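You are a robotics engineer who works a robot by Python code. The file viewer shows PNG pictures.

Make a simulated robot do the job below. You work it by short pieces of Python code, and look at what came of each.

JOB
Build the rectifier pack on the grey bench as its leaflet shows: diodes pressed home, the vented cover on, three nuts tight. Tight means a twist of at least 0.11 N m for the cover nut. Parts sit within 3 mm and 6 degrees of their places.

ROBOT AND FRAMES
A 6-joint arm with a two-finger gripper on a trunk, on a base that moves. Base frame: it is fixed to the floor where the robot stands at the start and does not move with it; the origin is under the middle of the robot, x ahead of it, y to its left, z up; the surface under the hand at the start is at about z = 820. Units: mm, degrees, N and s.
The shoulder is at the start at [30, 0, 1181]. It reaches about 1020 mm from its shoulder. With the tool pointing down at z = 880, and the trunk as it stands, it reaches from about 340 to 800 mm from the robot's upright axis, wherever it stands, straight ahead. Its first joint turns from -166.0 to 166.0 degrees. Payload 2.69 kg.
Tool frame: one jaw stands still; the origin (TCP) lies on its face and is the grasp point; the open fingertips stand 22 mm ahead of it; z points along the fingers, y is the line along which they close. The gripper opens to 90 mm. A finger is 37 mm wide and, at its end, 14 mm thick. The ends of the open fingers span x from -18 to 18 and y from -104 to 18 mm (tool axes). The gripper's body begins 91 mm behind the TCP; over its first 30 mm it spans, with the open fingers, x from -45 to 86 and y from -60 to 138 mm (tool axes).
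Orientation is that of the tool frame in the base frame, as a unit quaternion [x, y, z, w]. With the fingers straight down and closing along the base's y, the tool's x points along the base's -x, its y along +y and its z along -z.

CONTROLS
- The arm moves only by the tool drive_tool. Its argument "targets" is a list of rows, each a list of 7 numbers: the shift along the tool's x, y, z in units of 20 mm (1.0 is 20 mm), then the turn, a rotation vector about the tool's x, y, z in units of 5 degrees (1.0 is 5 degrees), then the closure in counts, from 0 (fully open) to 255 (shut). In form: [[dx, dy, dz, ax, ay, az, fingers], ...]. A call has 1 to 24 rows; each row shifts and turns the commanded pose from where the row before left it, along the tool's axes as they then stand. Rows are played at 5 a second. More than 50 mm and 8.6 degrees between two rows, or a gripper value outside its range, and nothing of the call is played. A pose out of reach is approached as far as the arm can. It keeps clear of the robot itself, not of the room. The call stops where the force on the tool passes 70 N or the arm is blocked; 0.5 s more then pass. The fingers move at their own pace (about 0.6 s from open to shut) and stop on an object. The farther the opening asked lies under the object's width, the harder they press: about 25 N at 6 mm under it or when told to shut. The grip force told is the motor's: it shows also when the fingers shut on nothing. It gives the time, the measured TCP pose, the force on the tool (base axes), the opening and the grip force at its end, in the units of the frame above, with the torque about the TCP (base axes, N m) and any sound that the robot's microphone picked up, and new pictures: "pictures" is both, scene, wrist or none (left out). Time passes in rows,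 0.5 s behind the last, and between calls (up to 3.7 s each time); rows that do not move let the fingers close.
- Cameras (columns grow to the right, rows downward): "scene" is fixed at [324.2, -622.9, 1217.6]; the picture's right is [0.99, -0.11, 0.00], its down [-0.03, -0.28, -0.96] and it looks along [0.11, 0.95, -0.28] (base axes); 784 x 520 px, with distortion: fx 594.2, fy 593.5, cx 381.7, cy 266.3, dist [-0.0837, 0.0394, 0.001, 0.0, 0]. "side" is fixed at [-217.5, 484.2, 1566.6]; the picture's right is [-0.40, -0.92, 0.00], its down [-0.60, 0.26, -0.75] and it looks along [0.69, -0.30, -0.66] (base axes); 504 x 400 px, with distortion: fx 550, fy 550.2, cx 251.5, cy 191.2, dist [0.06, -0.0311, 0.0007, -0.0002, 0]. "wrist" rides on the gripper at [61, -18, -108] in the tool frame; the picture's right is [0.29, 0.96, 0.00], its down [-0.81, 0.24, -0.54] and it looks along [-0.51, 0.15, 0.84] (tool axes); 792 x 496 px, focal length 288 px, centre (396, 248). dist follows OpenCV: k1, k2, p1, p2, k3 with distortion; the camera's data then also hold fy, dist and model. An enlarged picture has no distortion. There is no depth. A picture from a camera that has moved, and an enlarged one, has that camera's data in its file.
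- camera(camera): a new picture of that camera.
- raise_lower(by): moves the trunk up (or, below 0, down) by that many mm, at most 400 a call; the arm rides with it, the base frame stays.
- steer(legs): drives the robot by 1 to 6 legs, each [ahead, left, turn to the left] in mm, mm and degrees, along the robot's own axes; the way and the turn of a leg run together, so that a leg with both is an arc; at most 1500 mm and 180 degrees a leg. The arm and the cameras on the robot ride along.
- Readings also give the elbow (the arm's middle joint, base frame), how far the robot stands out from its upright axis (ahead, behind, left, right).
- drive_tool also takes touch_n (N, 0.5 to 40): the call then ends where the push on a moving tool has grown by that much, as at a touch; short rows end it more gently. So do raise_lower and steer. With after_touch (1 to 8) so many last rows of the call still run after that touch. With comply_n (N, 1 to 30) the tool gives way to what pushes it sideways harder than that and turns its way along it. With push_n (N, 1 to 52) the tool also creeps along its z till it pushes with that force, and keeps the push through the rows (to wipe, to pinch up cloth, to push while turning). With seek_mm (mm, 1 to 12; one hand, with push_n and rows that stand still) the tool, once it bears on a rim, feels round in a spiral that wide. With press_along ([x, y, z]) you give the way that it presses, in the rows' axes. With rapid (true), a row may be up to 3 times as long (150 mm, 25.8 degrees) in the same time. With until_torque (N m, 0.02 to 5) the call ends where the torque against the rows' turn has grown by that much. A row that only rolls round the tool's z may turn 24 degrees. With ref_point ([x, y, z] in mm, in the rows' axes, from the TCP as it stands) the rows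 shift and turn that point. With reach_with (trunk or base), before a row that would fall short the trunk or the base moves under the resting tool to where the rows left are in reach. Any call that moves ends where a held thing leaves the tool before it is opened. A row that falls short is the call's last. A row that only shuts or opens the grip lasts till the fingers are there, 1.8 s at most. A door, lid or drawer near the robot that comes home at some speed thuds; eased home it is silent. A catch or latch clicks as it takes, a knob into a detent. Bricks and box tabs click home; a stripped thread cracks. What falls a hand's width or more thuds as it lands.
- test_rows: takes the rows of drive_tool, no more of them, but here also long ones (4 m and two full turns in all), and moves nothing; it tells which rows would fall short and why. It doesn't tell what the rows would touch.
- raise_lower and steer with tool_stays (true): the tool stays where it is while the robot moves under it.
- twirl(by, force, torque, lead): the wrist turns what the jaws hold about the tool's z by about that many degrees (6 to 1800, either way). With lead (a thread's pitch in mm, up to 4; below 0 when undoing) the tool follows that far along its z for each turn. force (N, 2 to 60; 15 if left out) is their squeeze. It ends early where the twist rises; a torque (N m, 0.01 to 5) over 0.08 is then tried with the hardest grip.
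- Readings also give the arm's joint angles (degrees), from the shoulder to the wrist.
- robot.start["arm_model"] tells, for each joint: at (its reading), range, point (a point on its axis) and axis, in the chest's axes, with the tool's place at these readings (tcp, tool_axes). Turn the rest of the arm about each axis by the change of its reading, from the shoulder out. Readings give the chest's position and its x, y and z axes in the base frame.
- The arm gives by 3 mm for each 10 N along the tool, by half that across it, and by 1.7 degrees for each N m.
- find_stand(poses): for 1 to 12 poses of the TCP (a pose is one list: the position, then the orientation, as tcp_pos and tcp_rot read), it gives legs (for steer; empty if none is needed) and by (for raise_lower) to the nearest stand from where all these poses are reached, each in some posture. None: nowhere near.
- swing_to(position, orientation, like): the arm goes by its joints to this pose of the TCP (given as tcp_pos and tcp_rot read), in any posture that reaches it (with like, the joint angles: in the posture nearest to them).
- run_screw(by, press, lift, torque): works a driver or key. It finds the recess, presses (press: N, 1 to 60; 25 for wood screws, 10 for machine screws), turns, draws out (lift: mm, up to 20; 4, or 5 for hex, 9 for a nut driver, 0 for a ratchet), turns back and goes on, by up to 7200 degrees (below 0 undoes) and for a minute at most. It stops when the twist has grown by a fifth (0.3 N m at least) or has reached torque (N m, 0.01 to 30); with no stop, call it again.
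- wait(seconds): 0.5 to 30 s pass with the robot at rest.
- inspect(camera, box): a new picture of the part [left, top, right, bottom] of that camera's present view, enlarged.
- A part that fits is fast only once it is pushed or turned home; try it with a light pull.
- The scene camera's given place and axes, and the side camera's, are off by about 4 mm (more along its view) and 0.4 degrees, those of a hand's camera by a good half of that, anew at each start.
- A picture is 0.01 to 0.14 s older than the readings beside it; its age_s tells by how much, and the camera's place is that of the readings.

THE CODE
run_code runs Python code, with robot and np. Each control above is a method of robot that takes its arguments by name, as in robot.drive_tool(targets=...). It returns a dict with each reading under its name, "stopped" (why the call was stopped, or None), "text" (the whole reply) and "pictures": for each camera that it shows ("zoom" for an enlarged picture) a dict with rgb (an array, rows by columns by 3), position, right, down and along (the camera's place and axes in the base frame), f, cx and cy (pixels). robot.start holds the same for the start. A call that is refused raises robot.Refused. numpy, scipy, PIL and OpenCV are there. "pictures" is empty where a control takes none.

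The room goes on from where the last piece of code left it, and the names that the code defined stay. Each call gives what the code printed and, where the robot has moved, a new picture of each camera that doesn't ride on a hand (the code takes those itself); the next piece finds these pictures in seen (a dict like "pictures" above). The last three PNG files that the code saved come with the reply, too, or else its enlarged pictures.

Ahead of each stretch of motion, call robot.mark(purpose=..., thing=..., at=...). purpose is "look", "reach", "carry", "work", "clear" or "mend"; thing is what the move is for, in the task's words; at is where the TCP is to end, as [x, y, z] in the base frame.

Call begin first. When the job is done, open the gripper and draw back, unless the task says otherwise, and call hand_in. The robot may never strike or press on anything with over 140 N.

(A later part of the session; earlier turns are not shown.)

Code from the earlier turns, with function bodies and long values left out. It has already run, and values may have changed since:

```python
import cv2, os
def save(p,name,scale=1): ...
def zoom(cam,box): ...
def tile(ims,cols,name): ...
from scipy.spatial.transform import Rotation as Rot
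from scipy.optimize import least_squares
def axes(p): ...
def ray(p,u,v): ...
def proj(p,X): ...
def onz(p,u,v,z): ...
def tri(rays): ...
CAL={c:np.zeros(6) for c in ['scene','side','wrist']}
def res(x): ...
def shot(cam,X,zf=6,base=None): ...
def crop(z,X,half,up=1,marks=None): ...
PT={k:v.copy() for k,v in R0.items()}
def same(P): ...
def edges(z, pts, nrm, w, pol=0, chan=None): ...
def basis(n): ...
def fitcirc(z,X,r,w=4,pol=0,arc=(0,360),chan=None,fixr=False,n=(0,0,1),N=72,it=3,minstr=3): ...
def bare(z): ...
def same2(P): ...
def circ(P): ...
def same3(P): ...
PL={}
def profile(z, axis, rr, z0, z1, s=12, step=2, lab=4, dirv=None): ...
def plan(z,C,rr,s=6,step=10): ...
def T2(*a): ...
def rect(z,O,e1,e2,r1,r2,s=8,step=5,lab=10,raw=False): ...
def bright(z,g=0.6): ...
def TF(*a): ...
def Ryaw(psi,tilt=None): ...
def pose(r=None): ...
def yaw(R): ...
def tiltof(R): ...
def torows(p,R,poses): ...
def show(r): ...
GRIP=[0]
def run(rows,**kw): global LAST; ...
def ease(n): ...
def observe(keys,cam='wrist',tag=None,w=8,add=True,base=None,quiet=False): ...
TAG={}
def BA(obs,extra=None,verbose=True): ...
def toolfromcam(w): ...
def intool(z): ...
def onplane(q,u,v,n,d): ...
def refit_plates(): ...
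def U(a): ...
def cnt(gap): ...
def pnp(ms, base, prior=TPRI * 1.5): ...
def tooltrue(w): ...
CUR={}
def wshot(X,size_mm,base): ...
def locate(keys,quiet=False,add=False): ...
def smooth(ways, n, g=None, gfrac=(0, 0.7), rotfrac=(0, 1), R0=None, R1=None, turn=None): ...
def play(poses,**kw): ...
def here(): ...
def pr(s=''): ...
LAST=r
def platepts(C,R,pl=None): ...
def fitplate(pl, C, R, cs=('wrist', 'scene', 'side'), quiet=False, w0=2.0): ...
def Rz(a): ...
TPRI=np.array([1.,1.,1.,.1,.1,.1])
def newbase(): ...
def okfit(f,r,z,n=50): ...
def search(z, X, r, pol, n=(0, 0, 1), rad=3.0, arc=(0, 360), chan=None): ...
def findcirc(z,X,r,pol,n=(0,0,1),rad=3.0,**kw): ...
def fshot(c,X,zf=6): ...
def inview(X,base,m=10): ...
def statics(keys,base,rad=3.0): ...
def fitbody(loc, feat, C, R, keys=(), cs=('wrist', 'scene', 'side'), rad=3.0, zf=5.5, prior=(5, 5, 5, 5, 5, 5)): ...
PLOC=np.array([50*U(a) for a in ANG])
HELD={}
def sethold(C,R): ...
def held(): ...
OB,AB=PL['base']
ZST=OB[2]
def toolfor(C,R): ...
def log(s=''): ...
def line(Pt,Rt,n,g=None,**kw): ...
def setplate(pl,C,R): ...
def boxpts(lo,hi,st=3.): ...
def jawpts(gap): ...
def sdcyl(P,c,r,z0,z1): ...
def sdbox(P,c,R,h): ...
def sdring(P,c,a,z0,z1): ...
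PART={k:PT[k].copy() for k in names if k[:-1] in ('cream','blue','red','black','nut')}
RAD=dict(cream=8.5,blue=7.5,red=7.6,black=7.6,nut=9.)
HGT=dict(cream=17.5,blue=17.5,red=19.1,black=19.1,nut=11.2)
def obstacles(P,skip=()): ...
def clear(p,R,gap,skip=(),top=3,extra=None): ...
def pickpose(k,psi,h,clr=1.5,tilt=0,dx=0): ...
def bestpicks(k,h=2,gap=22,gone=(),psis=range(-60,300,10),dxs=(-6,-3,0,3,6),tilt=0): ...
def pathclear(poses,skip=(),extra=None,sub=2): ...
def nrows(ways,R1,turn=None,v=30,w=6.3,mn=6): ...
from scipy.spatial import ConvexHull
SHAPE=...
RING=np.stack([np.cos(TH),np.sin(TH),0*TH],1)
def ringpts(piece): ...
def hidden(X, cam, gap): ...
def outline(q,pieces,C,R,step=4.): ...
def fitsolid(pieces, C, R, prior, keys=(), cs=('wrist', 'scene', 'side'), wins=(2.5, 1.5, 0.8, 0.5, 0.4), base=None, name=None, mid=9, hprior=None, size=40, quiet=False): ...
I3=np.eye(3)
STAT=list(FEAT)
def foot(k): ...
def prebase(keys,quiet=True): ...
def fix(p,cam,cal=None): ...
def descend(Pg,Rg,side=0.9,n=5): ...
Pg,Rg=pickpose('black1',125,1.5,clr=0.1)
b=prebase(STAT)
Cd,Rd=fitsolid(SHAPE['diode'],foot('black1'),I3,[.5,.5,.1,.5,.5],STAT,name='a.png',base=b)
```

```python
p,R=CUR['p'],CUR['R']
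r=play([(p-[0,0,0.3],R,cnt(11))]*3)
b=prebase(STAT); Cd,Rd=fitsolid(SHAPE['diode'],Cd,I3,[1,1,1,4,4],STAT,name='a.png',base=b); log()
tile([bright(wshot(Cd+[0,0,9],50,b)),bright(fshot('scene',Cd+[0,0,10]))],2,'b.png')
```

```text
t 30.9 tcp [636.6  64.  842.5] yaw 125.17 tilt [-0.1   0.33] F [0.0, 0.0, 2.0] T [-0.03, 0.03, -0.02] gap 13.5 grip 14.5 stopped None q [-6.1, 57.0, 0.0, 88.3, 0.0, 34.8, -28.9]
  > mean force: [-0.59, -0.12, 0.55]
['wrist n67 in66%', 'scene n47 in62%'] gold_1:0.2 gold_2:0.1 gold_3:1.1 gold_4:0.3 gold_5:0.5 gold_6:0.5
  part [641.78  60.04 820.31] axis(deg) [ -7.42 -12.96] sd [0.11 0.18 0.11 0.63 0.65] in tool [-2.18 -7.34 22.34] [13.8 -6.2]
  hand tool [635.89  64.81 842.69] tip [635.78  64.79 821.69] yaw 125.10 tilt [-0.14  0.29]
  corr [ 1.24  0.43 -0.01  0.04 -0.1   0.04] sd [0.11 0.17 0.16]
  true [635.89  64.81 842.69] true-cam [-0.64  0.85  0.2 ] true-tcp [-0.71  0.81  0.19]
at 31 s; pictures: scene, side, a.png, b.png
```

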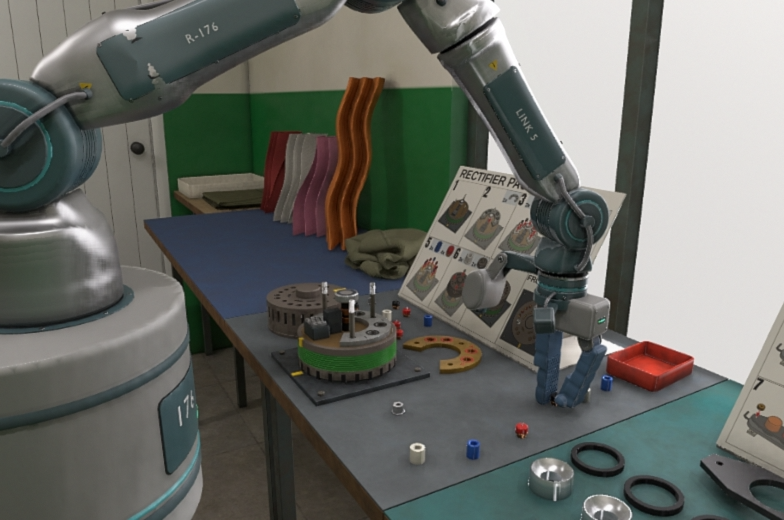

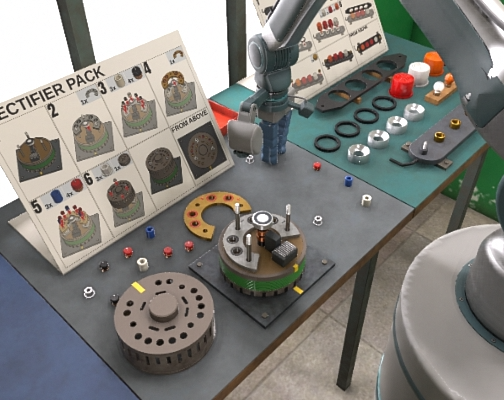

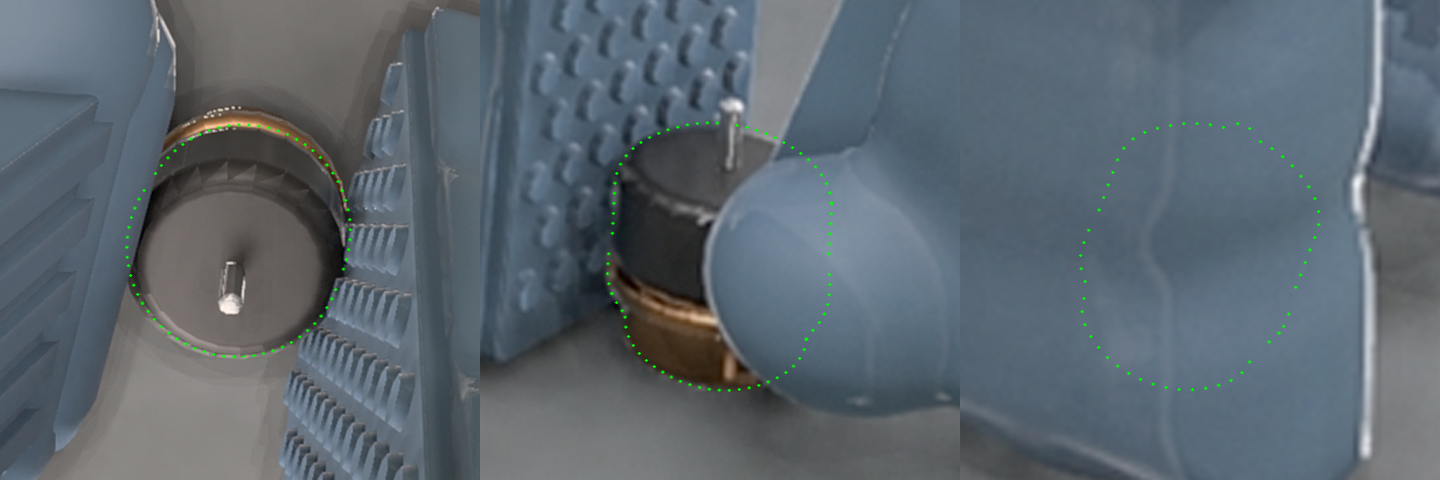

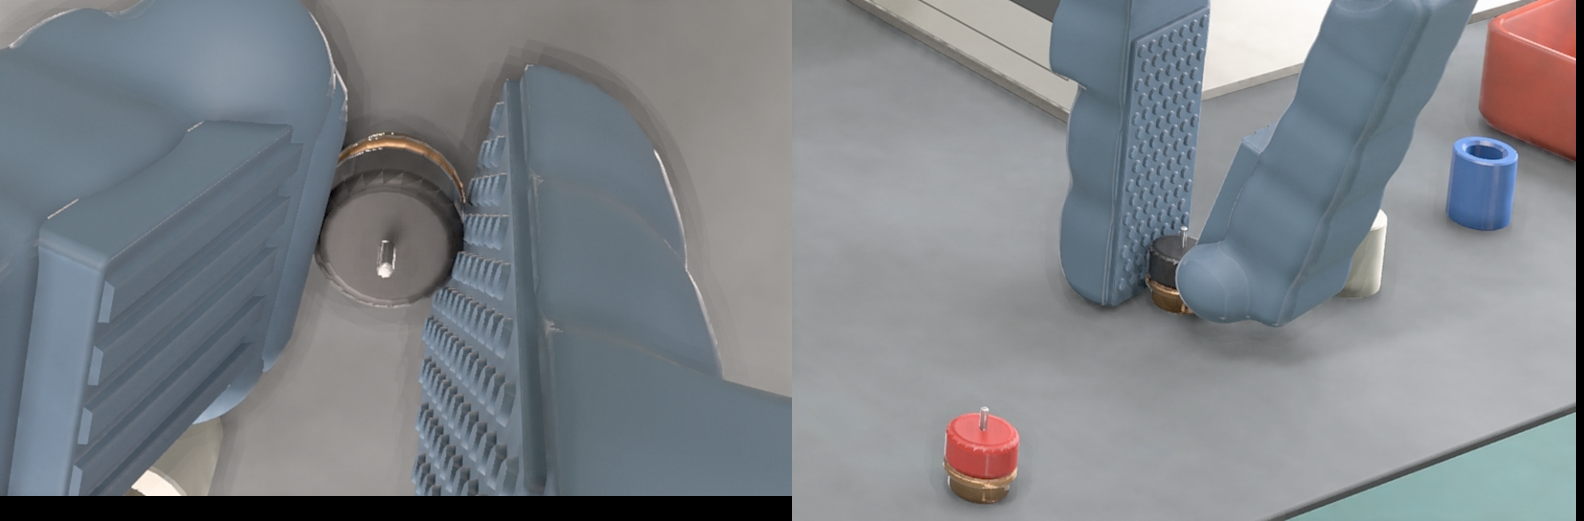

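```python
def outline(q,pieces,C,R,step=4.):
    Ls=[ringpts(pc) if isinstance(pc,list) else pc for pc in pieces]; U_=[proj(q,C+L@R.T) for L in Ls]; Hs=[ConvexHull(u) for u in U_]; loc=[];nr=[]
    for j,(L,u,H) in enumerate(zip(Ls,U_,Hs)):
        pin=np.abs(L[:,0]).max()<1
        v=np.r_[H.vertices,H.vertices[0]]; seg=np.linalg.norm(np.diff(u[v],axis=0),axis=1); s=np.r_[0,np.cumsum(seg)]; t=np.arange(0,s[-1],step*(0.4 if pin else 1))
        i=np.searchsorted(s,t,'right')-1; f=((t-s[i])/seg[i])[:,None]; l=L[v[i]]*(1-f)+L[v[i+1]]*f; uu=u[v[i]]*(1-f)+u[v[i+1]]*f
        d=(u[v[i+1]]-u[v[i]])/seg[i][:,None]; n=np.stack([d[:,1],-d[:,0]],1); keep=np.ones(len(t),bool)
        if pin: keep=l[:,2]>17
        else:
            for k,H2 in enumerate(Hs):
                if k!=j: keep&=(uu@H2.equations[:,:2].T+H2.equations[:,2]).max(1)>0.5
        loc.append(l[keep]); nr.append(n[keep])
    return np.vstack(loc),np.vstack(nr)
def fit2(shape,C,R,keys=None,sd=(1,1,.5),tsd=3,name='a.png',w0=(1.5,1.0,0.6),cs=('wrist','scene','side'),**kw):
    keys=STAT if keys is None else keys
    b=prebase(keys)
    if callable(C): C,R=C()
    C,R=fitsolid(SHAPE[shape],C,R,[*sd,.02,.02],keys,base=b,wins=w0,quiet=True,cs=cs,**kw)
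    return fitsolid(SHAPE[shape],C,R,[*sd,tsd,tsd],keys,base=b,wins=(0.45,0.35,0.3),name=name,cs=cs,**kw)
Cd,Rd=fit2('diode',np.array([640.7,57.8,820.8]),I3); log(); sethold(Cd,Rd)
p,R=CUR['p'],CUR['R']
robot.mark(purpose='carry',thing='black diode',at=(PT['silver_5']+8.6*U(134.6)+[0,0,23]).tolist())
r=play([(p+[0,0,h],R,GRIP[0]) for h in (2,8,18,30,40)])
Cd,Rd=fit2('diode',held,None,name='b.png'); log(); sethold(Cd,Rd)
```

```text
['wrist n86 in74%', 'scene n64 in69%'] gold_1:0.1 gold_2:0.0 gold_3:0.8 gold_4:0.5 gold_5:0.8 gold_6:0.1
  part [640.44  57.29 820.77] axis(deg) [-0.26  0.5 ] sd [0.08 0.15 0.09 0.29 0.23] in tool [ 0.57 -8.76 22.07] [0.21 0.65]
  hand tool [635.97  64.82 842.86] tip [635.87  64.79 821.86] yaw 125.11 tilt [-0.1   0.28]
  corr [ 1.24  0.57 -0.13  0.05 -0.12  0.  ] sd [0.11 0.14 0.14]
  true [635.97  64.82 842.86] true-cam [-0.56  0.86  0.37] true-tcp [-0.63  0.82  0.36]
  in tool [ 0.57 -8.76 22.07] rot [-144.88   -0.21    0.65]
t 32.4 tcp [637.3  64.8 883.3] yaw 125.17 tilt [-0.1   0.33] F [-0.1, -0.4, 0.0] T [-0.03, 0.02, 0.01] gap 13.5 grip 14.3 stopped None q [-6.2, 52.7, 0.0, 89.6, 0.0, 37.8, -28.9]
['wrist n84 in80%', 'scene n61 in87%'] gold_0:1.4 gold_1:0.3 gold_2:0.2 gold_3:0.3 gold_4:1.3 gold_5:1.2 gold_6:0.3
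  part [640.24  57.48 860.75] axis(deg) [0.47 0.59] sd [0.09 0.18 0.1  0.3  0.26] in tool [ 0.43 -8.57 22.63] [-0.49  0.21]
  hand tool [635.74  64.79 883.37] tip [635.67  64.75 862.37] yaw 125.13 tilt [-0.01  0.23]
  corr [ 0.43 -0.28 -0.07  0.05 -0.13 -0.05] sd [0.13 0.18 0.2 ]
  true [635.74  64.79 883.37] true-cam [-0.33 -0.19 -0.13] true-tcp [-1.56 -0.01  0.07]
  in tool [ 0.43 -8.57 22.63] rot [-144.83    0.49    0.21]
at 32 s; pictures: scene, side, a.png, b.png
```

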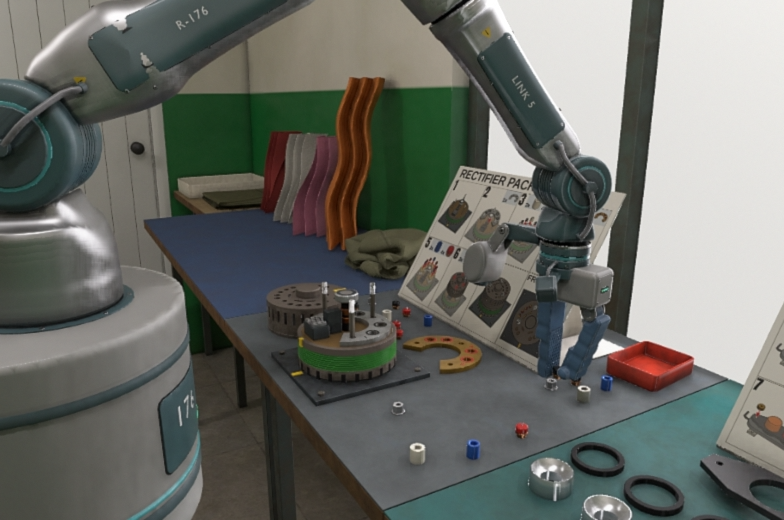

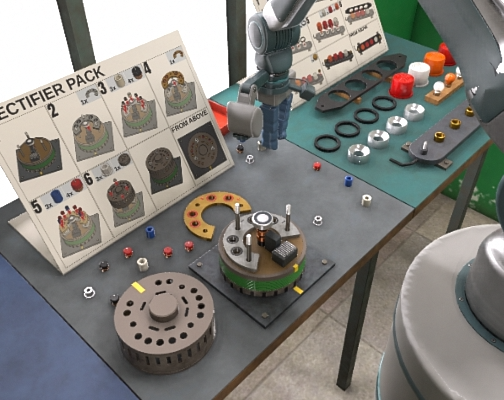

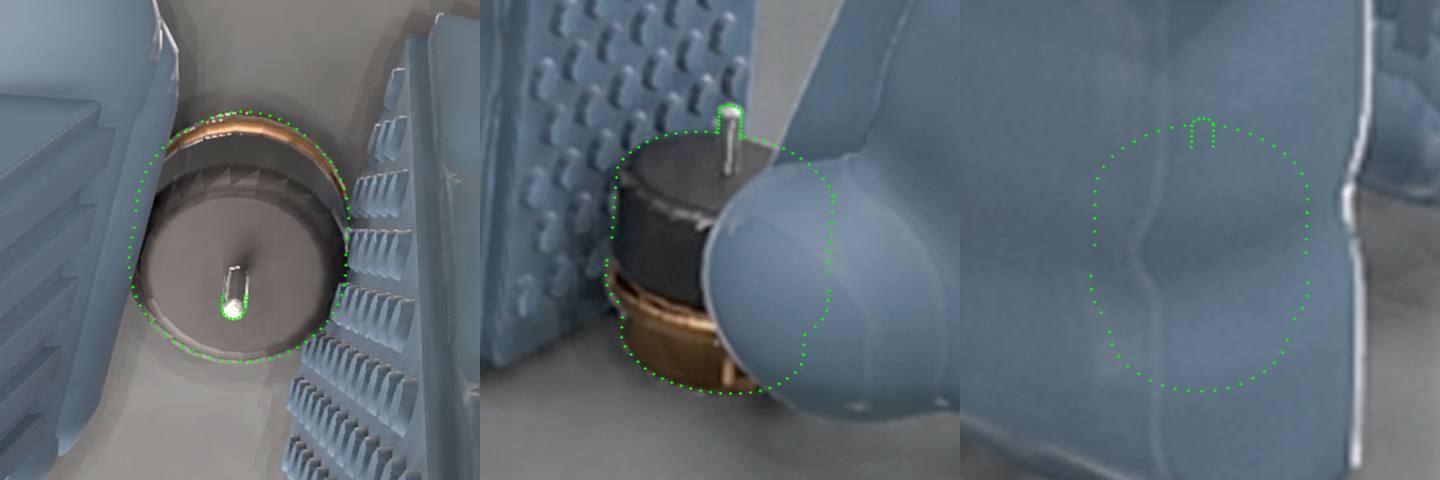

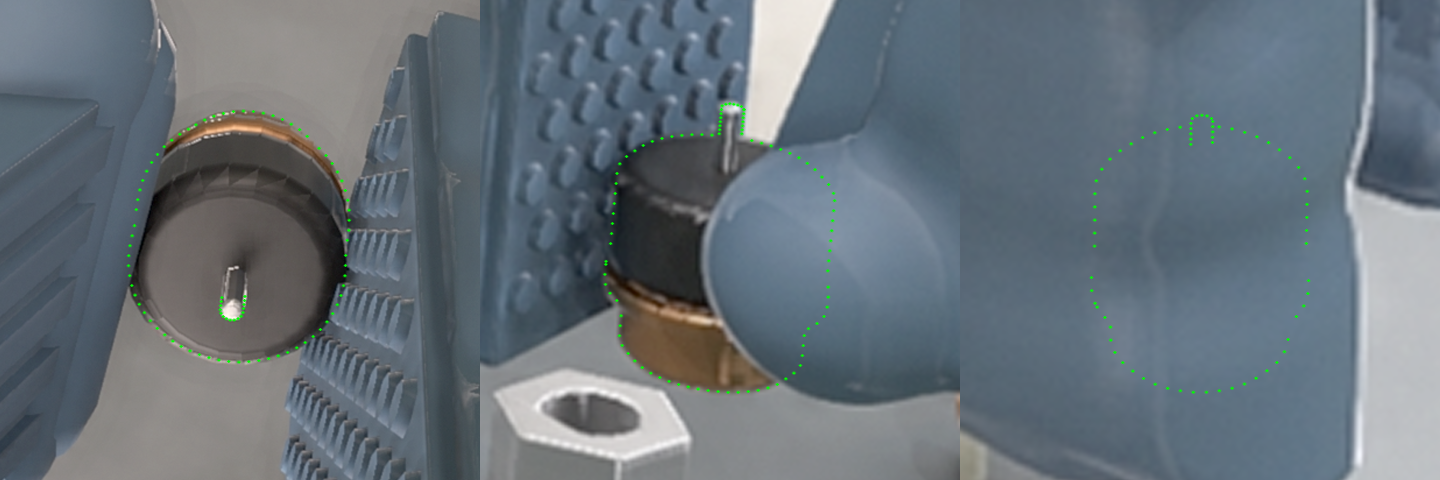

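```python
HELD['c']=np.array([0.5,-8.65,22.4]); HELD['R']=Ryaw(0).T
def heldpts(r=7.6,h=19): return np.vstack([RING[::6]*r+HELD['c']-[0,0,z] for z in (0,7,h-5)])
def overhole(X,psi,h):
    R=Ryaw(psi); return np.array(X)+[0,0,h]-R@HELD['c'],R
def carry(Pt,Rt,zt=985,g=None,turn=None,up=35,skip=(),extra=None,**kw):
    p=CUR['p']; d=(Pt-p)*[1,1,0]; zt=max(zt,Pt[2]+8)
    ways=[p,np.r_[p[:2],max(p[2]+8,min(p[2]+up,zt))],np.r_[(p+0.3*d)[:2],max(zt,p[2])+12],np.r_[(p+0.75*d)[:2],zt+12],np.r_[Pt[:2],max(Pt[2]+18,min(zt,Pt[2]+70))],Pt]
    poses=smooth(ways,nrows(ways,Rt,turn,v=33),g=g,R0=CUR['R'],R1=Rt,turn=turn,**{'rotfrac':(0.08,0.9),**kw}); c=pathclear(poses,skip,extra); print(len(poses),'rows',c)
    return poses,c[0][0]
H5_=PT['silver_5']; psi=134.3
Pt,Rt=overhole(H5_,psi,58); Pl,_=overhole(H5_,psi,0); print('at hole',clear(Pl,Rt,13.5,('black1','silver')))
poses,c=carry(Pt,Rt,skip=('black1',),extra=heldpts()); assert c>4
r=play(poses)
Cd,Rd=fit2('diode',held,None,name='a.png'); log(); print('aim',Pt)
Pt,Rt=overhole(H5_,psi,3)
r=line(Pt,Rt,6)
Cd,Rd=fit2('diode',held,None,name='b.png'); log(); print('error',Cd-H5_)
tile([bright(wshot(Cd+[0,0,5],60,CUR['base'])),CUR['base']],2,'c.png')
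```

```text
at hole [(2.2, 'fix', 'bearing'), (8.7, 'fix', 'studB'), (9.1, 'fix', 'body')]
11 rows [(9.1, 10, 'fix', 'bearing'), (13.5, 10, 'fix', 'studB'), (22.2, 10, 'held', 'studB'), (25.0, 10, 'jaw', 'studB')]
t 35.0 tcp [396.6 180.3 969.9] yaw 133.94 tilt [-0.11 -0.04] F [-0.7, 0.1, -0.1] T [0.02, 0.0, -0.03] gap 13.5 grip 13.5 stopped None q [-26.3, 25.2, 0.0, 129.3, 0.0, 25.3, -17.6]
['wrist n91 in88%', 'scene n38 in74%'] silver_5:0.5 gold_0:0.5 gold_1:0.2 gold_2:0.3 bearing:0.3 cov0:0.3 cov3:0.3 cov6:0.1
  part [401.82 174.77 948.29] axis(deg) [-0.47  0.56] sd [0.05 0.09 0.07 0.29 0.26] in tool [ 0.64 -8.75 22.03] [-0.03  0.67]
  hand tool [396.19 181.52 970.32] tip [396.2  181.5  949.32] yaw 134.00 tilt [0.05 0.02]
  corr [ 1.19  1.47  1.7   0.07 -0.08  0.1 ] sd [0.06 0.1  0.09]
  true [396.19 181.52 970.32] true-cam [ 0.09  2.26 -0.72] true-tcp [-0.41  1.22  0.42]
aim [395.94 178.51 971.  ]
t 36.7 tcp [397.3 177.3 916.4] yaw 133.94 tilt [-0.06 -0.15] F [0.1, -0.1, -0.3] T [0.0, -0.03, 0.02] gap 13.5 grip 14.9 stopped None q [-25.9, 32.8, 0.0, 129.5, 0.0, 17.5, -18.2]
['wrist n89 in85%', 'scene n31 in81%'] gold_0:0.2 gold_1:0.2 gold_2:0.2 gold_3:0.3 cov0:0.2 cov3:0.3
  part [402.41 171.32 894.48] axis(deg) [-1.37 -0.26] sd [0.05 0.17 0.1  0.34 0.28] in tool [ 0.52 -8.83 21.64] [1.04 0.8 ]
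  hand tool [396.63 177.99 916.13] tip [396.65 178.03 895.13] yaw 134.02 tilt [-0.03 -0.12]
  corr [-0.37  0.01 -0.46 -0.02 -0.03  0.13] sd [0.16 0.26 0.12]
  true [396.63 177.99 916.13] true-cam [ 0.27 -0.39  0.41] true-tcp [-0.67  0.69 -0.27]
error [ 0.79 -0.65  3.88]
at 37 s; pictures: scene, side, a.png, b.png, c.png
```

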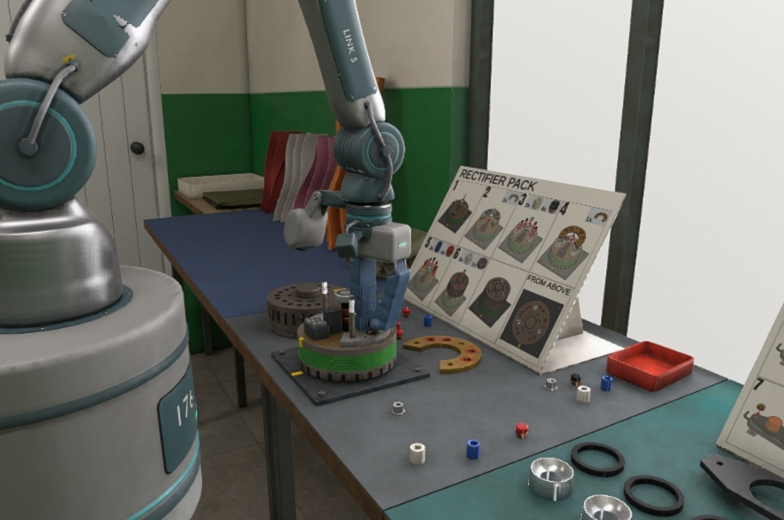

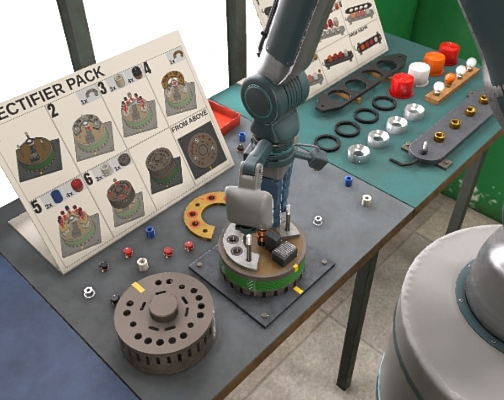

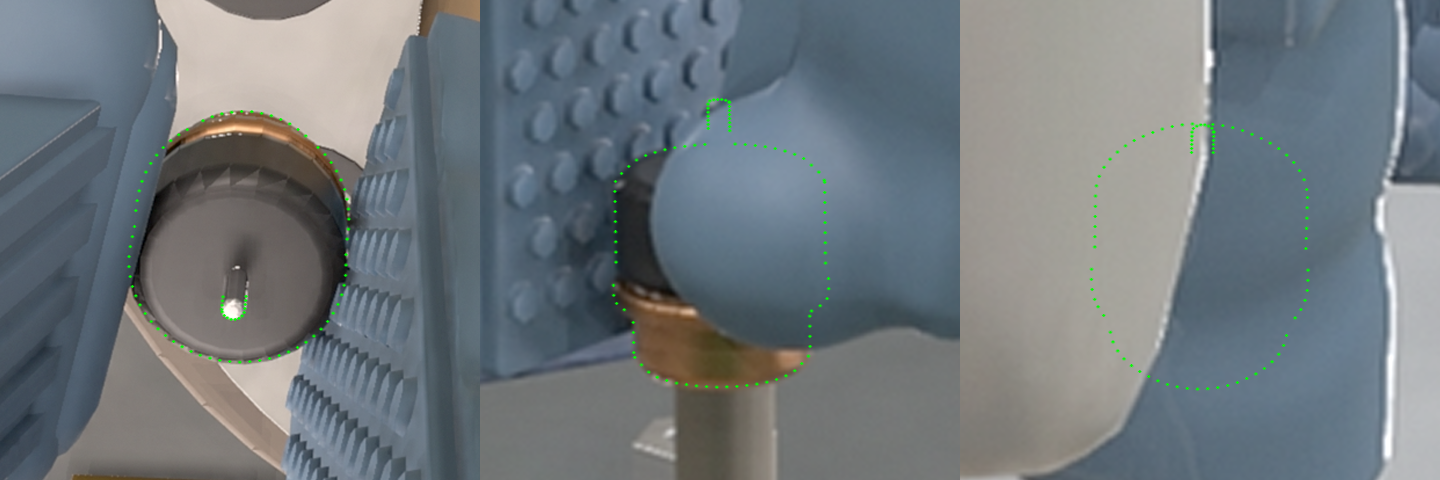

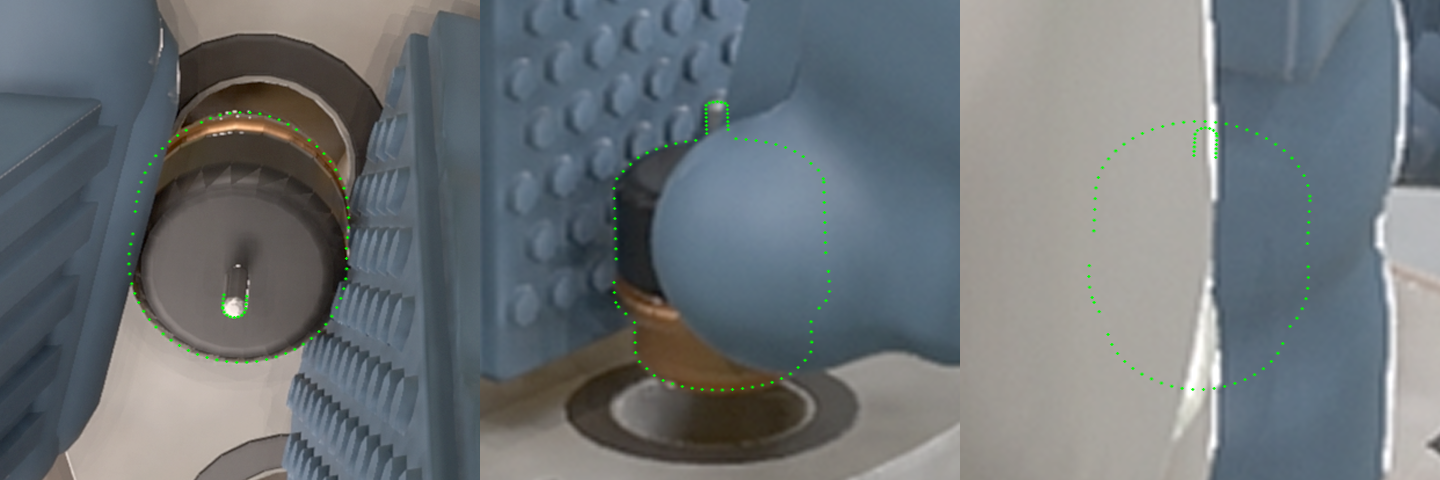

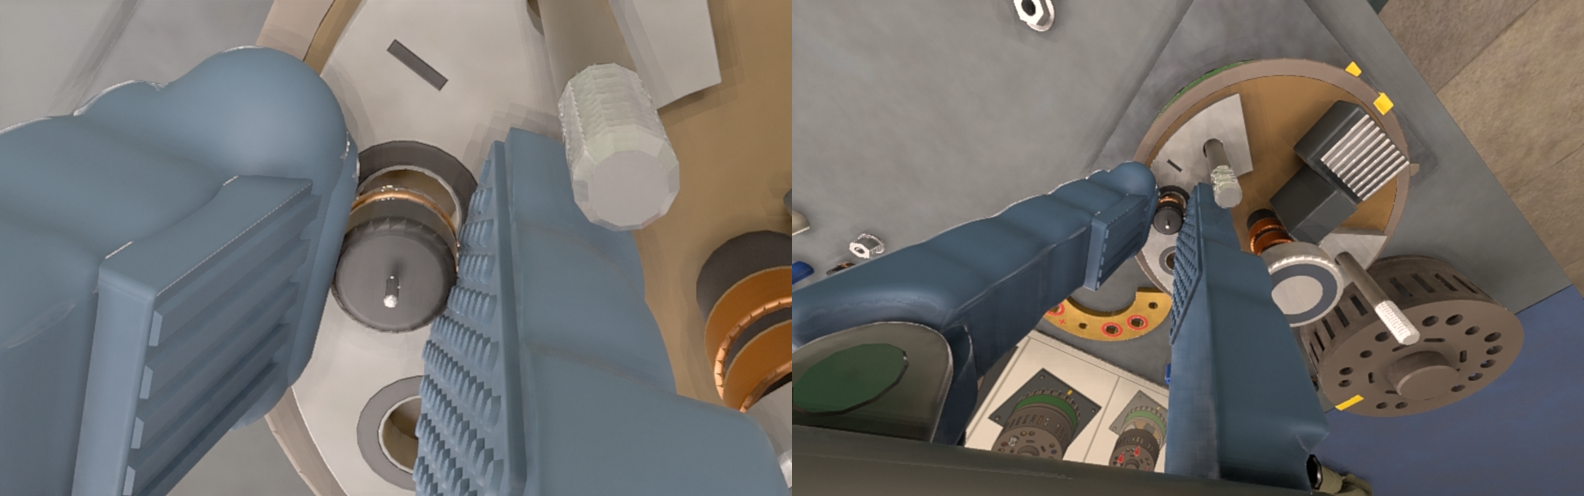

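```python
def behind(X,cam,C,r,h):
    d=cam-X; d/=np.linalg.norm(d,axis=1)[:,None]; S=X[:,None]+d[:,None]*np.arange(0.5,90,1.)[None,:,None]
    return ((np.hypot(S[...,0]-C[0],S[...,1]-C[1])<r)&(S[...,2]>C[2])&(S[...,2]<C[2]+h)).any(1)
def blocked(X,cam):
    h=hidden(X,cam,LAST['finger_gap']+0.5)
    for k in 'ABC': h|=behind(X,cam,np.r_[PT['stud'+k][:2],880],4.6,ZST-880)
    h|=behind(X,cam,np.r_[OB[:2],931],18.2,10.5)|behind(X,cam,np.r_[OB[:2],880],10,55)
    for k,P in PART.items():
        if P[2]>880: h|=behind(X,cam,foot(k),RAD[k[:-1]]+0.6,HGT[k[:-1]]-(4.5 if k[0] in 'r' or k.startswith('black') else 0))
    return h
def fitsolid(pieces,C,R,prior,keys=(),cs=('wrist','scene','side'),wins=(2.5,1.5,0.8,0.5,0.4),base=None,name=None,mid=9,hprior=None,size=40,quiet=False,circles=()):
    base=base or newbase(); tag=base['tag']; C0,R0_=np.array(C,float),R; x=np.r_[np.zeros(5),TAG[tag]]; prior=np.array(prior,float); hprior=TPRI if hprior is None else hprior
    if 'st' not in base: base['st']=statics(keys,base); base['cz']=[(wshot(X,3.2*r+8,base),X,r,pol) for X,r,pol in circles if inview(X,base)]
    st=base['st']
    zs=[wshot(C+R[:,2]*mid,size,base) if c=='wrist' else fshot(c,C+R[:,2]*mid) for c in cs]
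    allp=np.vstack([ringpts(pc) if isinstance(pc,list) else pc for pc in pieces]); rmax=np.hypot(allp[:,0],allp[:,1]).max(); hmax=allp[np.hypot(allp[:,0],allp[:,1])>2,2].max()
    def unp(x): return C0+x[:3],Rot.from_rotvec(np.radians([x[3],x[4],0])).as_matrix()@R0_
    for it,w in enumerate(wins):
        C,R=unp(x); TAG[tag]=x[5:]; p,Rt=tooltrue(base); CUR.update(p=p,R=Rt); M=[]; K=[]
        for z in zs:
            q=fix(z,z['cam']); loc,nr=outline(q,pieces,C,R,max(2.5,0.45*z['pxmm'])); X=C+loc@R.T
            vis=~hidden(X,q['position'],LAST['finger_gap']+0.5)
            if z['cam']!='wrist':
                vis&=~behind(X,q['position'],np.r_[OB[:2],931],18.2,11.5)&~behind(X,q['position'],np.r_[OB[:2],880],10,55)
                a=(X[:1]-p)@Rt; d=(q['position']-X[0])@Rt; S=a+np.outer(np.arange(0,400,4.),d/np.linalg.norm(d))
                if ((S[:,2]<-88)&(S[:,2]>-200)&(np.abs(S[:,0])<48)&(S[:,1]>70)&(S[:,1]<142)).any(): vis[:]=False
            loc,nr,X=loc[vis],nr[vis],X[vis]
            if len(X)<8: continue
            uv=proj(q,X); off,sg=edges(z,uv,nr,max(2,w*z['pxmm'])); ok=sg>3; M.append((z,loc[ok],nr[ok],(uv+off[:,None]*nr)[ok]))
        for z,Xc,r,pol in base['cz']:
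            q=fix(z,'wrist'); X=Xc+r*RING; uv=proj(q,X); t=np.roll(uv,-1,0)-np.roll(uv,1,0); nr=np.stack([t[:,1],-t[:,0]],1); nr/=np.linalg.norm(nr,axis=1)[:,None]; nr*=np.sign(((uv-uv.mean(0))*nr).sum(1))[:,None]
            vis=~blocked(X+[0,0,0.7],q['position'])&~behind(X,q['position'],C,rmax+0.7,hmax+0.5)
            if vis.sum()<5: continue
            off,sg=edges(z,uv[vis],nr[vis],max(2,w*z['pxmm']),pol); ok=sg>3; K.append((z,X[vis][ok],nr[vis][ok],(uv[vis]+off[:,None]*nr[vis])[ok]))
        def fn(x):
            C,R=unp(x); cal=CAL['wrist']+x[5:]
            out=[((proj(fix(z,z['cam'],cal if z['cam']=='wrist' else None),C+loc@R.T)-E)*nr).sum(1)/z['pxmm']/max(0.15,0.3*w) for z,loc,nr,E in M]
            out+=[((proj(fix(z,'wrist',cal),X)-E)*nr).sum(1)/z['pxmm']/max(0.12,0.3*w) for z,X,nr,E in K]
            out+=[(proj(fix(z,'wrist',cal),X)[0]-uv)/0.7 for X,z,uv,k in st]
            return np.concatenate(out)
        def full(x): e=fn(x); return np.r_[np.sign(e)*np.sqrt(np.log1p(e*e)),x[:5]/prior,x[5:]/hprior]
        s=least_squares(full,x); x=s.x
    C,R=unp(x); TAG[tag]=x[5:]; p,Rt=tooltrue(base); CUR.update(p=p,R=Rt); e=fn(x); sd=np.sqrt(np.diag(np.linalg.inv(s.jac.T@s.jac))); i=0; txt=[]; CUR['sd']=sd
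    for j,(z,loc,nr,E) in enumerate(M+K): txt.append('%s n%d %.0f%%'%(z['cam'] if j<len(M) else 'ring',len(E),100*np.mean(np.abs(e[i:i+len(E)])<1.2) if len(E) else 0)); i+=len(E)
    if not quiet:
        print(', '.join(txt),'|',' '.join('%s:%.1f'%(m[3],np.linalg.norm(e[i+2*j:i+2*j+2])*.7) for j,m in enumerate(st))); print('  part',C,'axis(deg)',np.degrees(R[:2,2]),'sd',sd[:5],'in tool',(C-p)@Rt,np.degrees(R[:,2]@Rt)[:2]); pr('  hand')
    if name:
        ims=[]
        for z in zs:
            q=fix(z,z['cam']); loc,nr=outline(q,pieces,C,R,max(2.5,0.7*z['pxmm'])); half=int(size*0.42*z['pxmm']); up=480/(2*half); u,v=proj(q,C+R[:,2]*mid)[0]
            im=cv2.warpAffine(bright(z,0.7)['rgb'],np.float32([[up,0,240-u*up],[0,up,240-v*up]]),(480,480),flags=cv2.INTER_CUBIC)
            for m in (proj(q,C+loc@R.T)-[u,v])*up+240: cv2.circle(im,(int(m[0]*16),int(m[1]*16)),14,(0,255,0),-1,cv2.LINE_AA,4)
            for Xc,r,pol in circles:
                for m in (proj(q,Xc+r*RING[::2])-[u,v])*up+240:
                    if np.abs(m).max()<2000: cv2.circle(im,(int(m[0]*16),int(m[1]*16)),14,(255,0,255),-1,cv2.LINE_AA,4)
            ims.append(im)
        tile(ims,3,name)
    return C,R
def rings(pl): return [(PT[f'{pl}_{i}'],10.38,1 if pl=='silver' else 0) for i in (1,2,4,5)]+[(PT['bearing'],9.47,-1)]
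Cd,Rd=fit2('diode',held,None,name='b.png',circles=rings('silver'),tsd=0.7); log(); print('error',Cd-H5_)
```

```text
wrist n87 90%, scene n35 91%, ring n29 100%, ring n16 100%, ring n43 100% | gold_0:1.0 gold_1:0.5 gold_2:0.5 gold_3:0.9 bearing:0.4 cov0:0.3 cov3:0.5
  part [402.39 171.72 894.27] axis(deg) [-1.09 -0.35] sd [0.05 0.08 0.07 0.28 0.24] in tool [ 0.36 -8.71 21.97] [0.96 0.49]
  hand tool [396.57 178.22 916.24] tip [396.59 178.23 895.24] yaw 134.01 tilt [ 0.02 -0.07]
  true [396.57 178.22 916.24] true-cam [ 0.21 -0.17  0.52] true-tcp [-0.73  0.92 -0.16]
error [ 0.77 -0.25  3.67]
at 37 s; pictures: b.png
```

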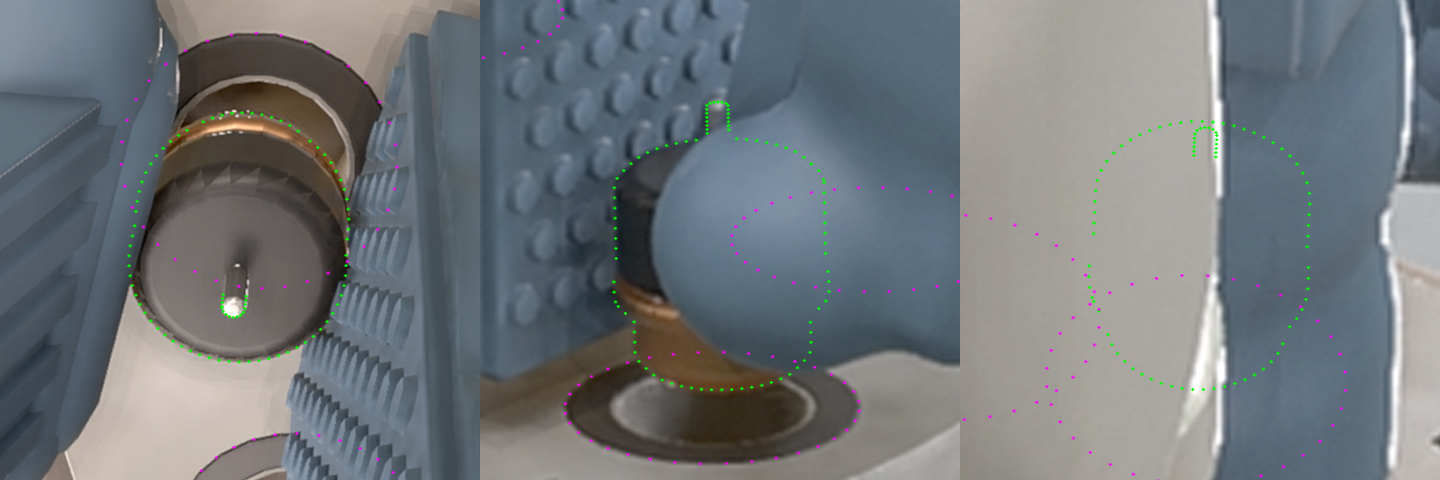

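```python
HELD['c']=(Cd-CUR['p'])@CUR['R']; HELD['R']=CUR['R'].T
p,R=CUR['p'],CUR['R']; d=H5_-Cd+[0.08,0,0]
r=play([(p+[d[0],d[1],-1.2],R,GRIP[0]),(p+[d[0],d[1],d[2]+0.9],R,GRIP[0])])
Cd,Rd=fit2('diode',held,None,name='a.png',circles=rings('silver'),tsd=0.5); print('error',Cd-H5_)
p,R=CUR['p'],CUR['R']; d=H5_-Cd
if np.hypot(*d[:2])<0.45:
    r=play([(p+[d[0]*.7,d[1]*.7,-h],R,GRIP[0]) for h in np.arange(0.5,4.6,0.5)],touch_n=3)
    CUR['p']=p+[d[0],d[1],-2]
    Cd,Rd=fit2('diode',held,None,name='b.png',circles=rings('silver'),tsd=1); log(); print('error',Cd-H5_)
```

```text
t 38.0 tcp [397.7 177.3 915. ] yaw 134.05 tilt [0. 0.] F [0.4, 1.5, -0.6] T [0.04, 0.02, 0.02] gap 13.5 grip 14.3 stopped None q [-25.8, 33.1, 0.0, 129.7, 0.2, 17.0, -18.5]
wrist n84 87%, scene n35 74%, ring n7 43%, ring n4 50%, ring n42 100% | gold_0:0.3 gold_1:0.3 gold_2:0.4 gold_3:0.2 cov0:0.4 cov3:0.5
  part [401.48 171.2  892.05] axis(deg) [-0.44 -0.67] sd [0.05 0.09 0.08 0.27 0.24] in tool [ 0.36 -8.47 22.1 ] [ 0.7  -0.17]
  hand tool [395.82 177.52 914.14] tip [395.84 177.54 893.14] yaw 134.06 tilt [-0.01 -0.08]
error [-0.14 -0.77  1.44]
at 38 s; pictures: scene, side, a.png
```

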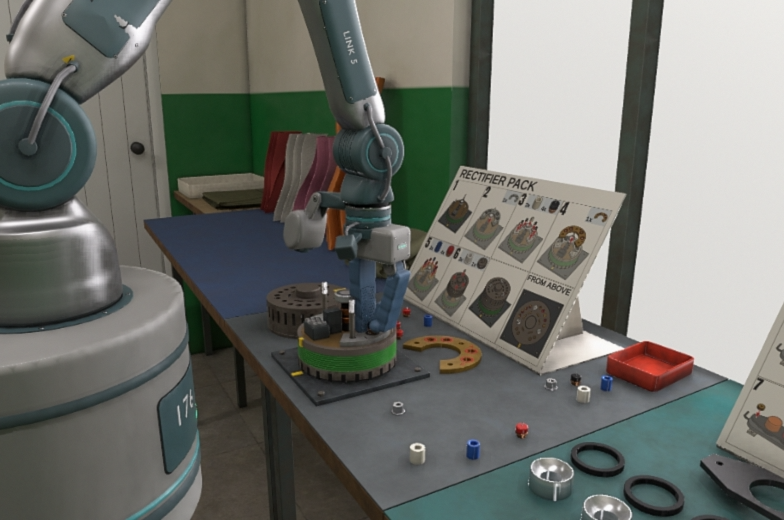

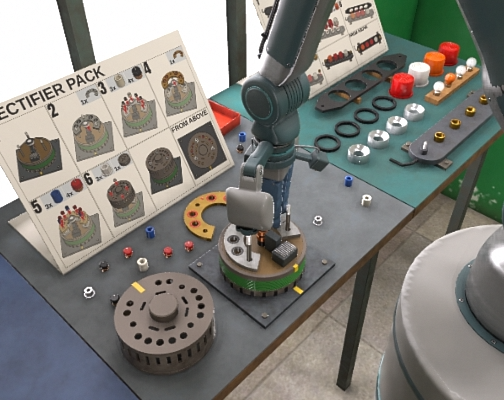

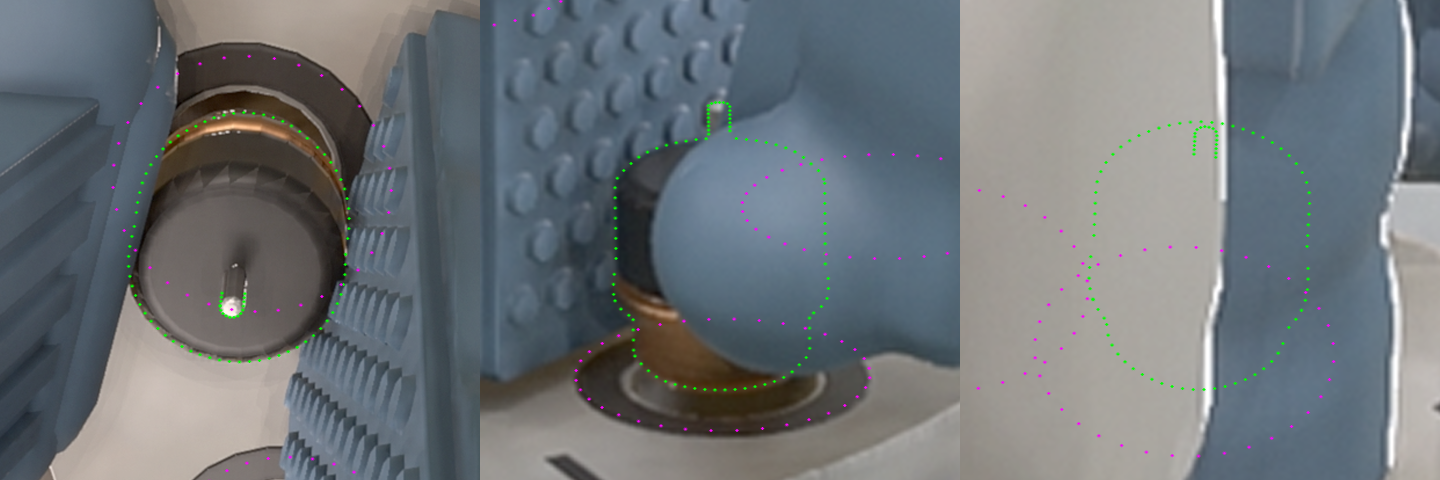

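```python
def ringfit(pl,cs=('scene','side'),quiet=False,name=None):
    # the seated plate's shift and turn, from all visible ring arcs, in the fixed cameras
    C0,a0=PL[pl]; zs=[fshot(c,C0,6) for c in cs]; x=np.zeros(3); pol=1 if pl=='silver' else 0
    loc=np.vstack([PLOC[i]+10.41*RING for i in (1,2,4,5)]); cen=np.repeat(PLOC[[1,2,4,5]],72,0)
    def W(x,L): return C0+[x[0],x[1],0]+L@Rz(a0+x[2]).T
    for w in (0.9,0.6,0.4,0.4):
        M=[]
        for z in zs:
            q=fix(z,z['cam']); X=W(x,loc); uv=proj(q,X); U4=uv.reshape(4,72,2); t=(np.roll(U4,-1,1)-np.roll(U4,1,1)).reshape(-1,2); nr=np.stack([t[:,1],-t[:,0]],1); nr/=np.linalg.norm(nr,axis=1)[:,None]; nr*=np.sign(((uv-proj(q,W(x,cen)))*nr).sum(1))[:,None]
            vis=~blocked(X+[0,0,.7],q['position']); off,sg=edges(z,uv,nr,max(2,w*z['pxmm']),pol); ok=vis&(sg>5); M.append((q,loc[ok],nr[ok],(uv+off[:,None]*nr)[ok]))
        def fn(x): return np.concatenate([((proj(q,W(x,L))-E)*nr).sum(1)/0.4 for q,L,nr,E in M]+[x/1.0])
        s=least_squares(fn,x,loss='cauchy'); x=s.x
    C=C0+[x[0],x[1],0]; setplate(pl,C,Rz(a0+x[2]))
    if not quiet: print(pl,'moved',x,'now off the base',C-OB,'%.2f'%(a0+x[2]-AB),[len(m[1]) for m in M],'inliers %.2f'%np.mean(np.abs(s.fun)<1),'sd',np.sqrt(np.diag(np.linalg.inv(s.jac.T@s.jac))))
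    if name: tile(zs,2,name)
ringfit('silver',name='b.png'); H5_=PT['silver_5']
Cd,Rd=fit2('diode',held,None,name='a.png',circles=rings('silver'),tsd=0.5); print('error',Cd-H5_)
r=robot.wait(seconds=0.5); LAST=r; show(r)
ringfit('silver')
```

```text
silver moved [-0.19 -1.22  0.18] now off the base [  0.36  -1.02 -56.6 ] -0.07 [37, 144] inliers 0.97 sd [0.02 0.02 0.03]
wrist n84 85%, scene n32 75%, ring n31 100%, ring n16 100%, ring n42 100% | gold_0:0.6 gold_1:0.1 gold_2:0.0 gold_3:0.6 cov0:0.4 cov3:0.3
  part [401.47 171.16 892.06] axis(deg) [-0.59 -0.44] sd [0.05 0.09 0.08 0.27 0.24] in tool [ 0.42 -8.57 22.  ] [0.65 0.11]
  hand tool [395.79 177.59 914.06] tip [395.81 177.61 893.06] yaw 134.05 tilt [-0.02 -0.08]
error [-0.08  0.29  1.5 ]
t 38.5 tcp [397.7 177.3 915. ] yaw 134.05 tilt [-0.06 -0.15] F [-0.9, 1.5, 0.6] T [0.03, 0.0, 0.0] gap 13.5 grip 13.9 stopped None q [-25.8, 33.1, 0.0, 129.6, 0.2, 17.0, -18.5]
silver moved [ 0.   -0.01  0.  ] now off the base [  0.36  -1.03 -56.6 ] -0.07 [37, 144] inliers 0.96 sd [0.02 0.02 0.03]
at 39 s; pictures: scene, side, b.png, a.png
```

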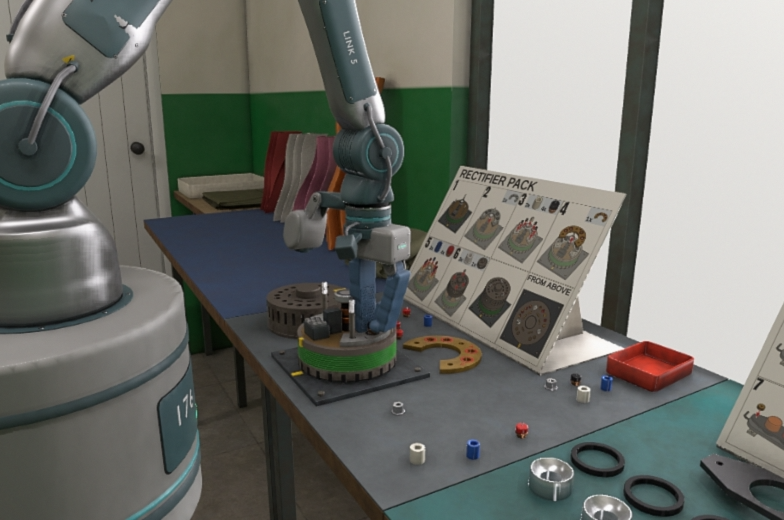

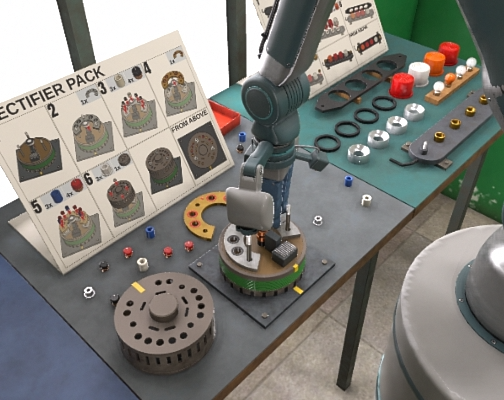

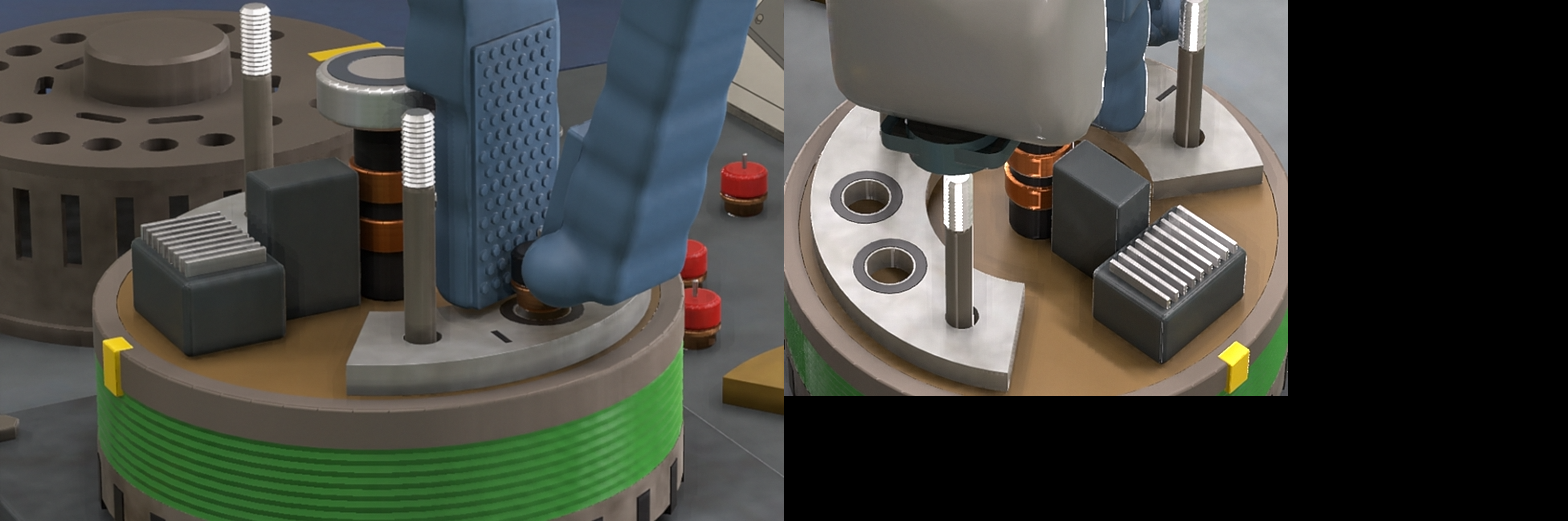

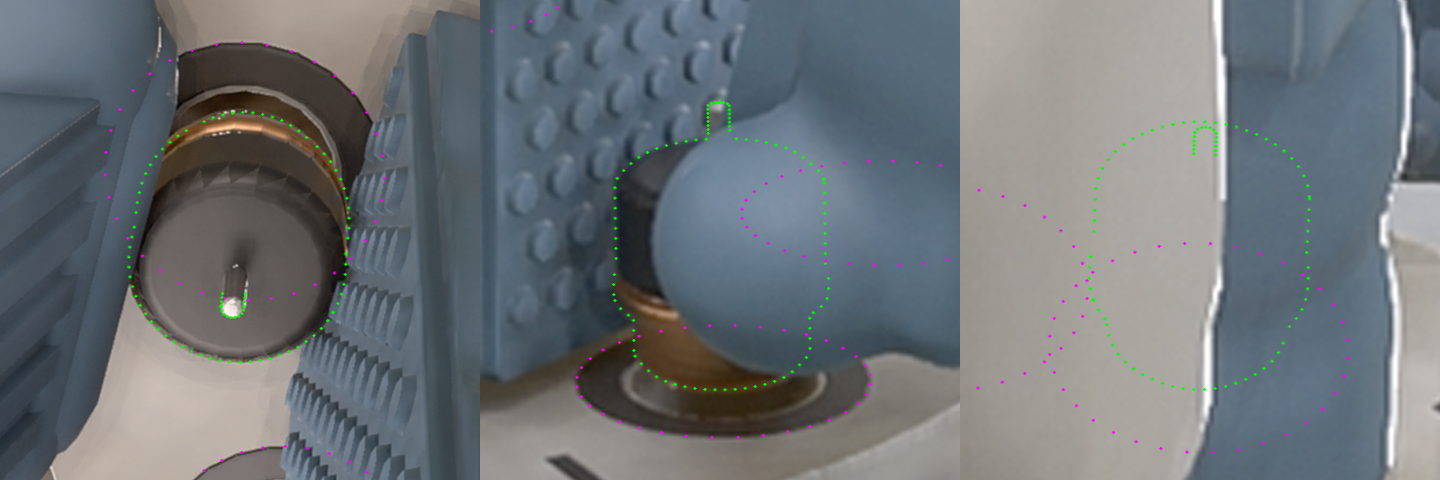

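```python
p,R=CUR['p'],CUR['R']
r=play([(p+[0,min(0.5,h*0.6),-h],R,GRIP[0]) for h in np.arange(0.5,5.1,0.5)],touch_n=4)
CUR['p']=p+[0,0.5,-2.3]
ringfit('silver'); H5_=PT['silver_5']
Cd,Rd=fit2('diode',held,None,name='b.png',circles=rings('silver'),tsd=1); log(); print('error',Cd-H5_)
```

```text
t 40.3 tcp [395.7 177.3 912. ] yaw 134.05 tilt [0. 0.] F [1.0, -0.4, -0.6] T [-0.02, -0.02, 0.01] gap 13.5 grip 14.5 stopped stopped in row 6: the force on the tool changed by as much as was asked; the commanded pose now lies on the row's line, as far along as the tool got q [-25.9, 33.3, 0.0, 129.6, 0.0, 16.9, -18.1]
  > stopped in row 6: the force on the tool changed by as much as was asked; the commanded pose now lies on the row's line, as far along as the tool got
silver moved [-0.05  0.04 -0.03] now off the base [  0.3   -0.99 -56.6 ] -0.10 [19, 144] inliers 0.97 sd [0.03 0.02 0.03]
wrist n88 85%, scene n32 69%, ring n31 100%, ring n16 100%, ring n40 100% | gold_0:0.6 gold_1:0.1 gold_2:0.1 gold_3:0.6 cov0:0.3 cov3:0.4
  part [401.39 170.93 890.55] axis(deg) [-1.03  0.45] sd [0.05 0.09 0.09 0.32 0.26] in tool [ 0.62 -8.8  21.77] [0.38 1.02]
  hand tool [395.71 177.69 912.32] tip [395.72 177.69 891.32] yaw 134.01 tilt [ 0.02 -0.04]
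  true [395.71 177.69 912.32] true-cam [ 0.19  0.54 -1.49] true-tcp [0.01 0.39 0.32]
error [-0.09  0.05 -0.  ]
at 40 s; pictures: scene, side, b.png
```

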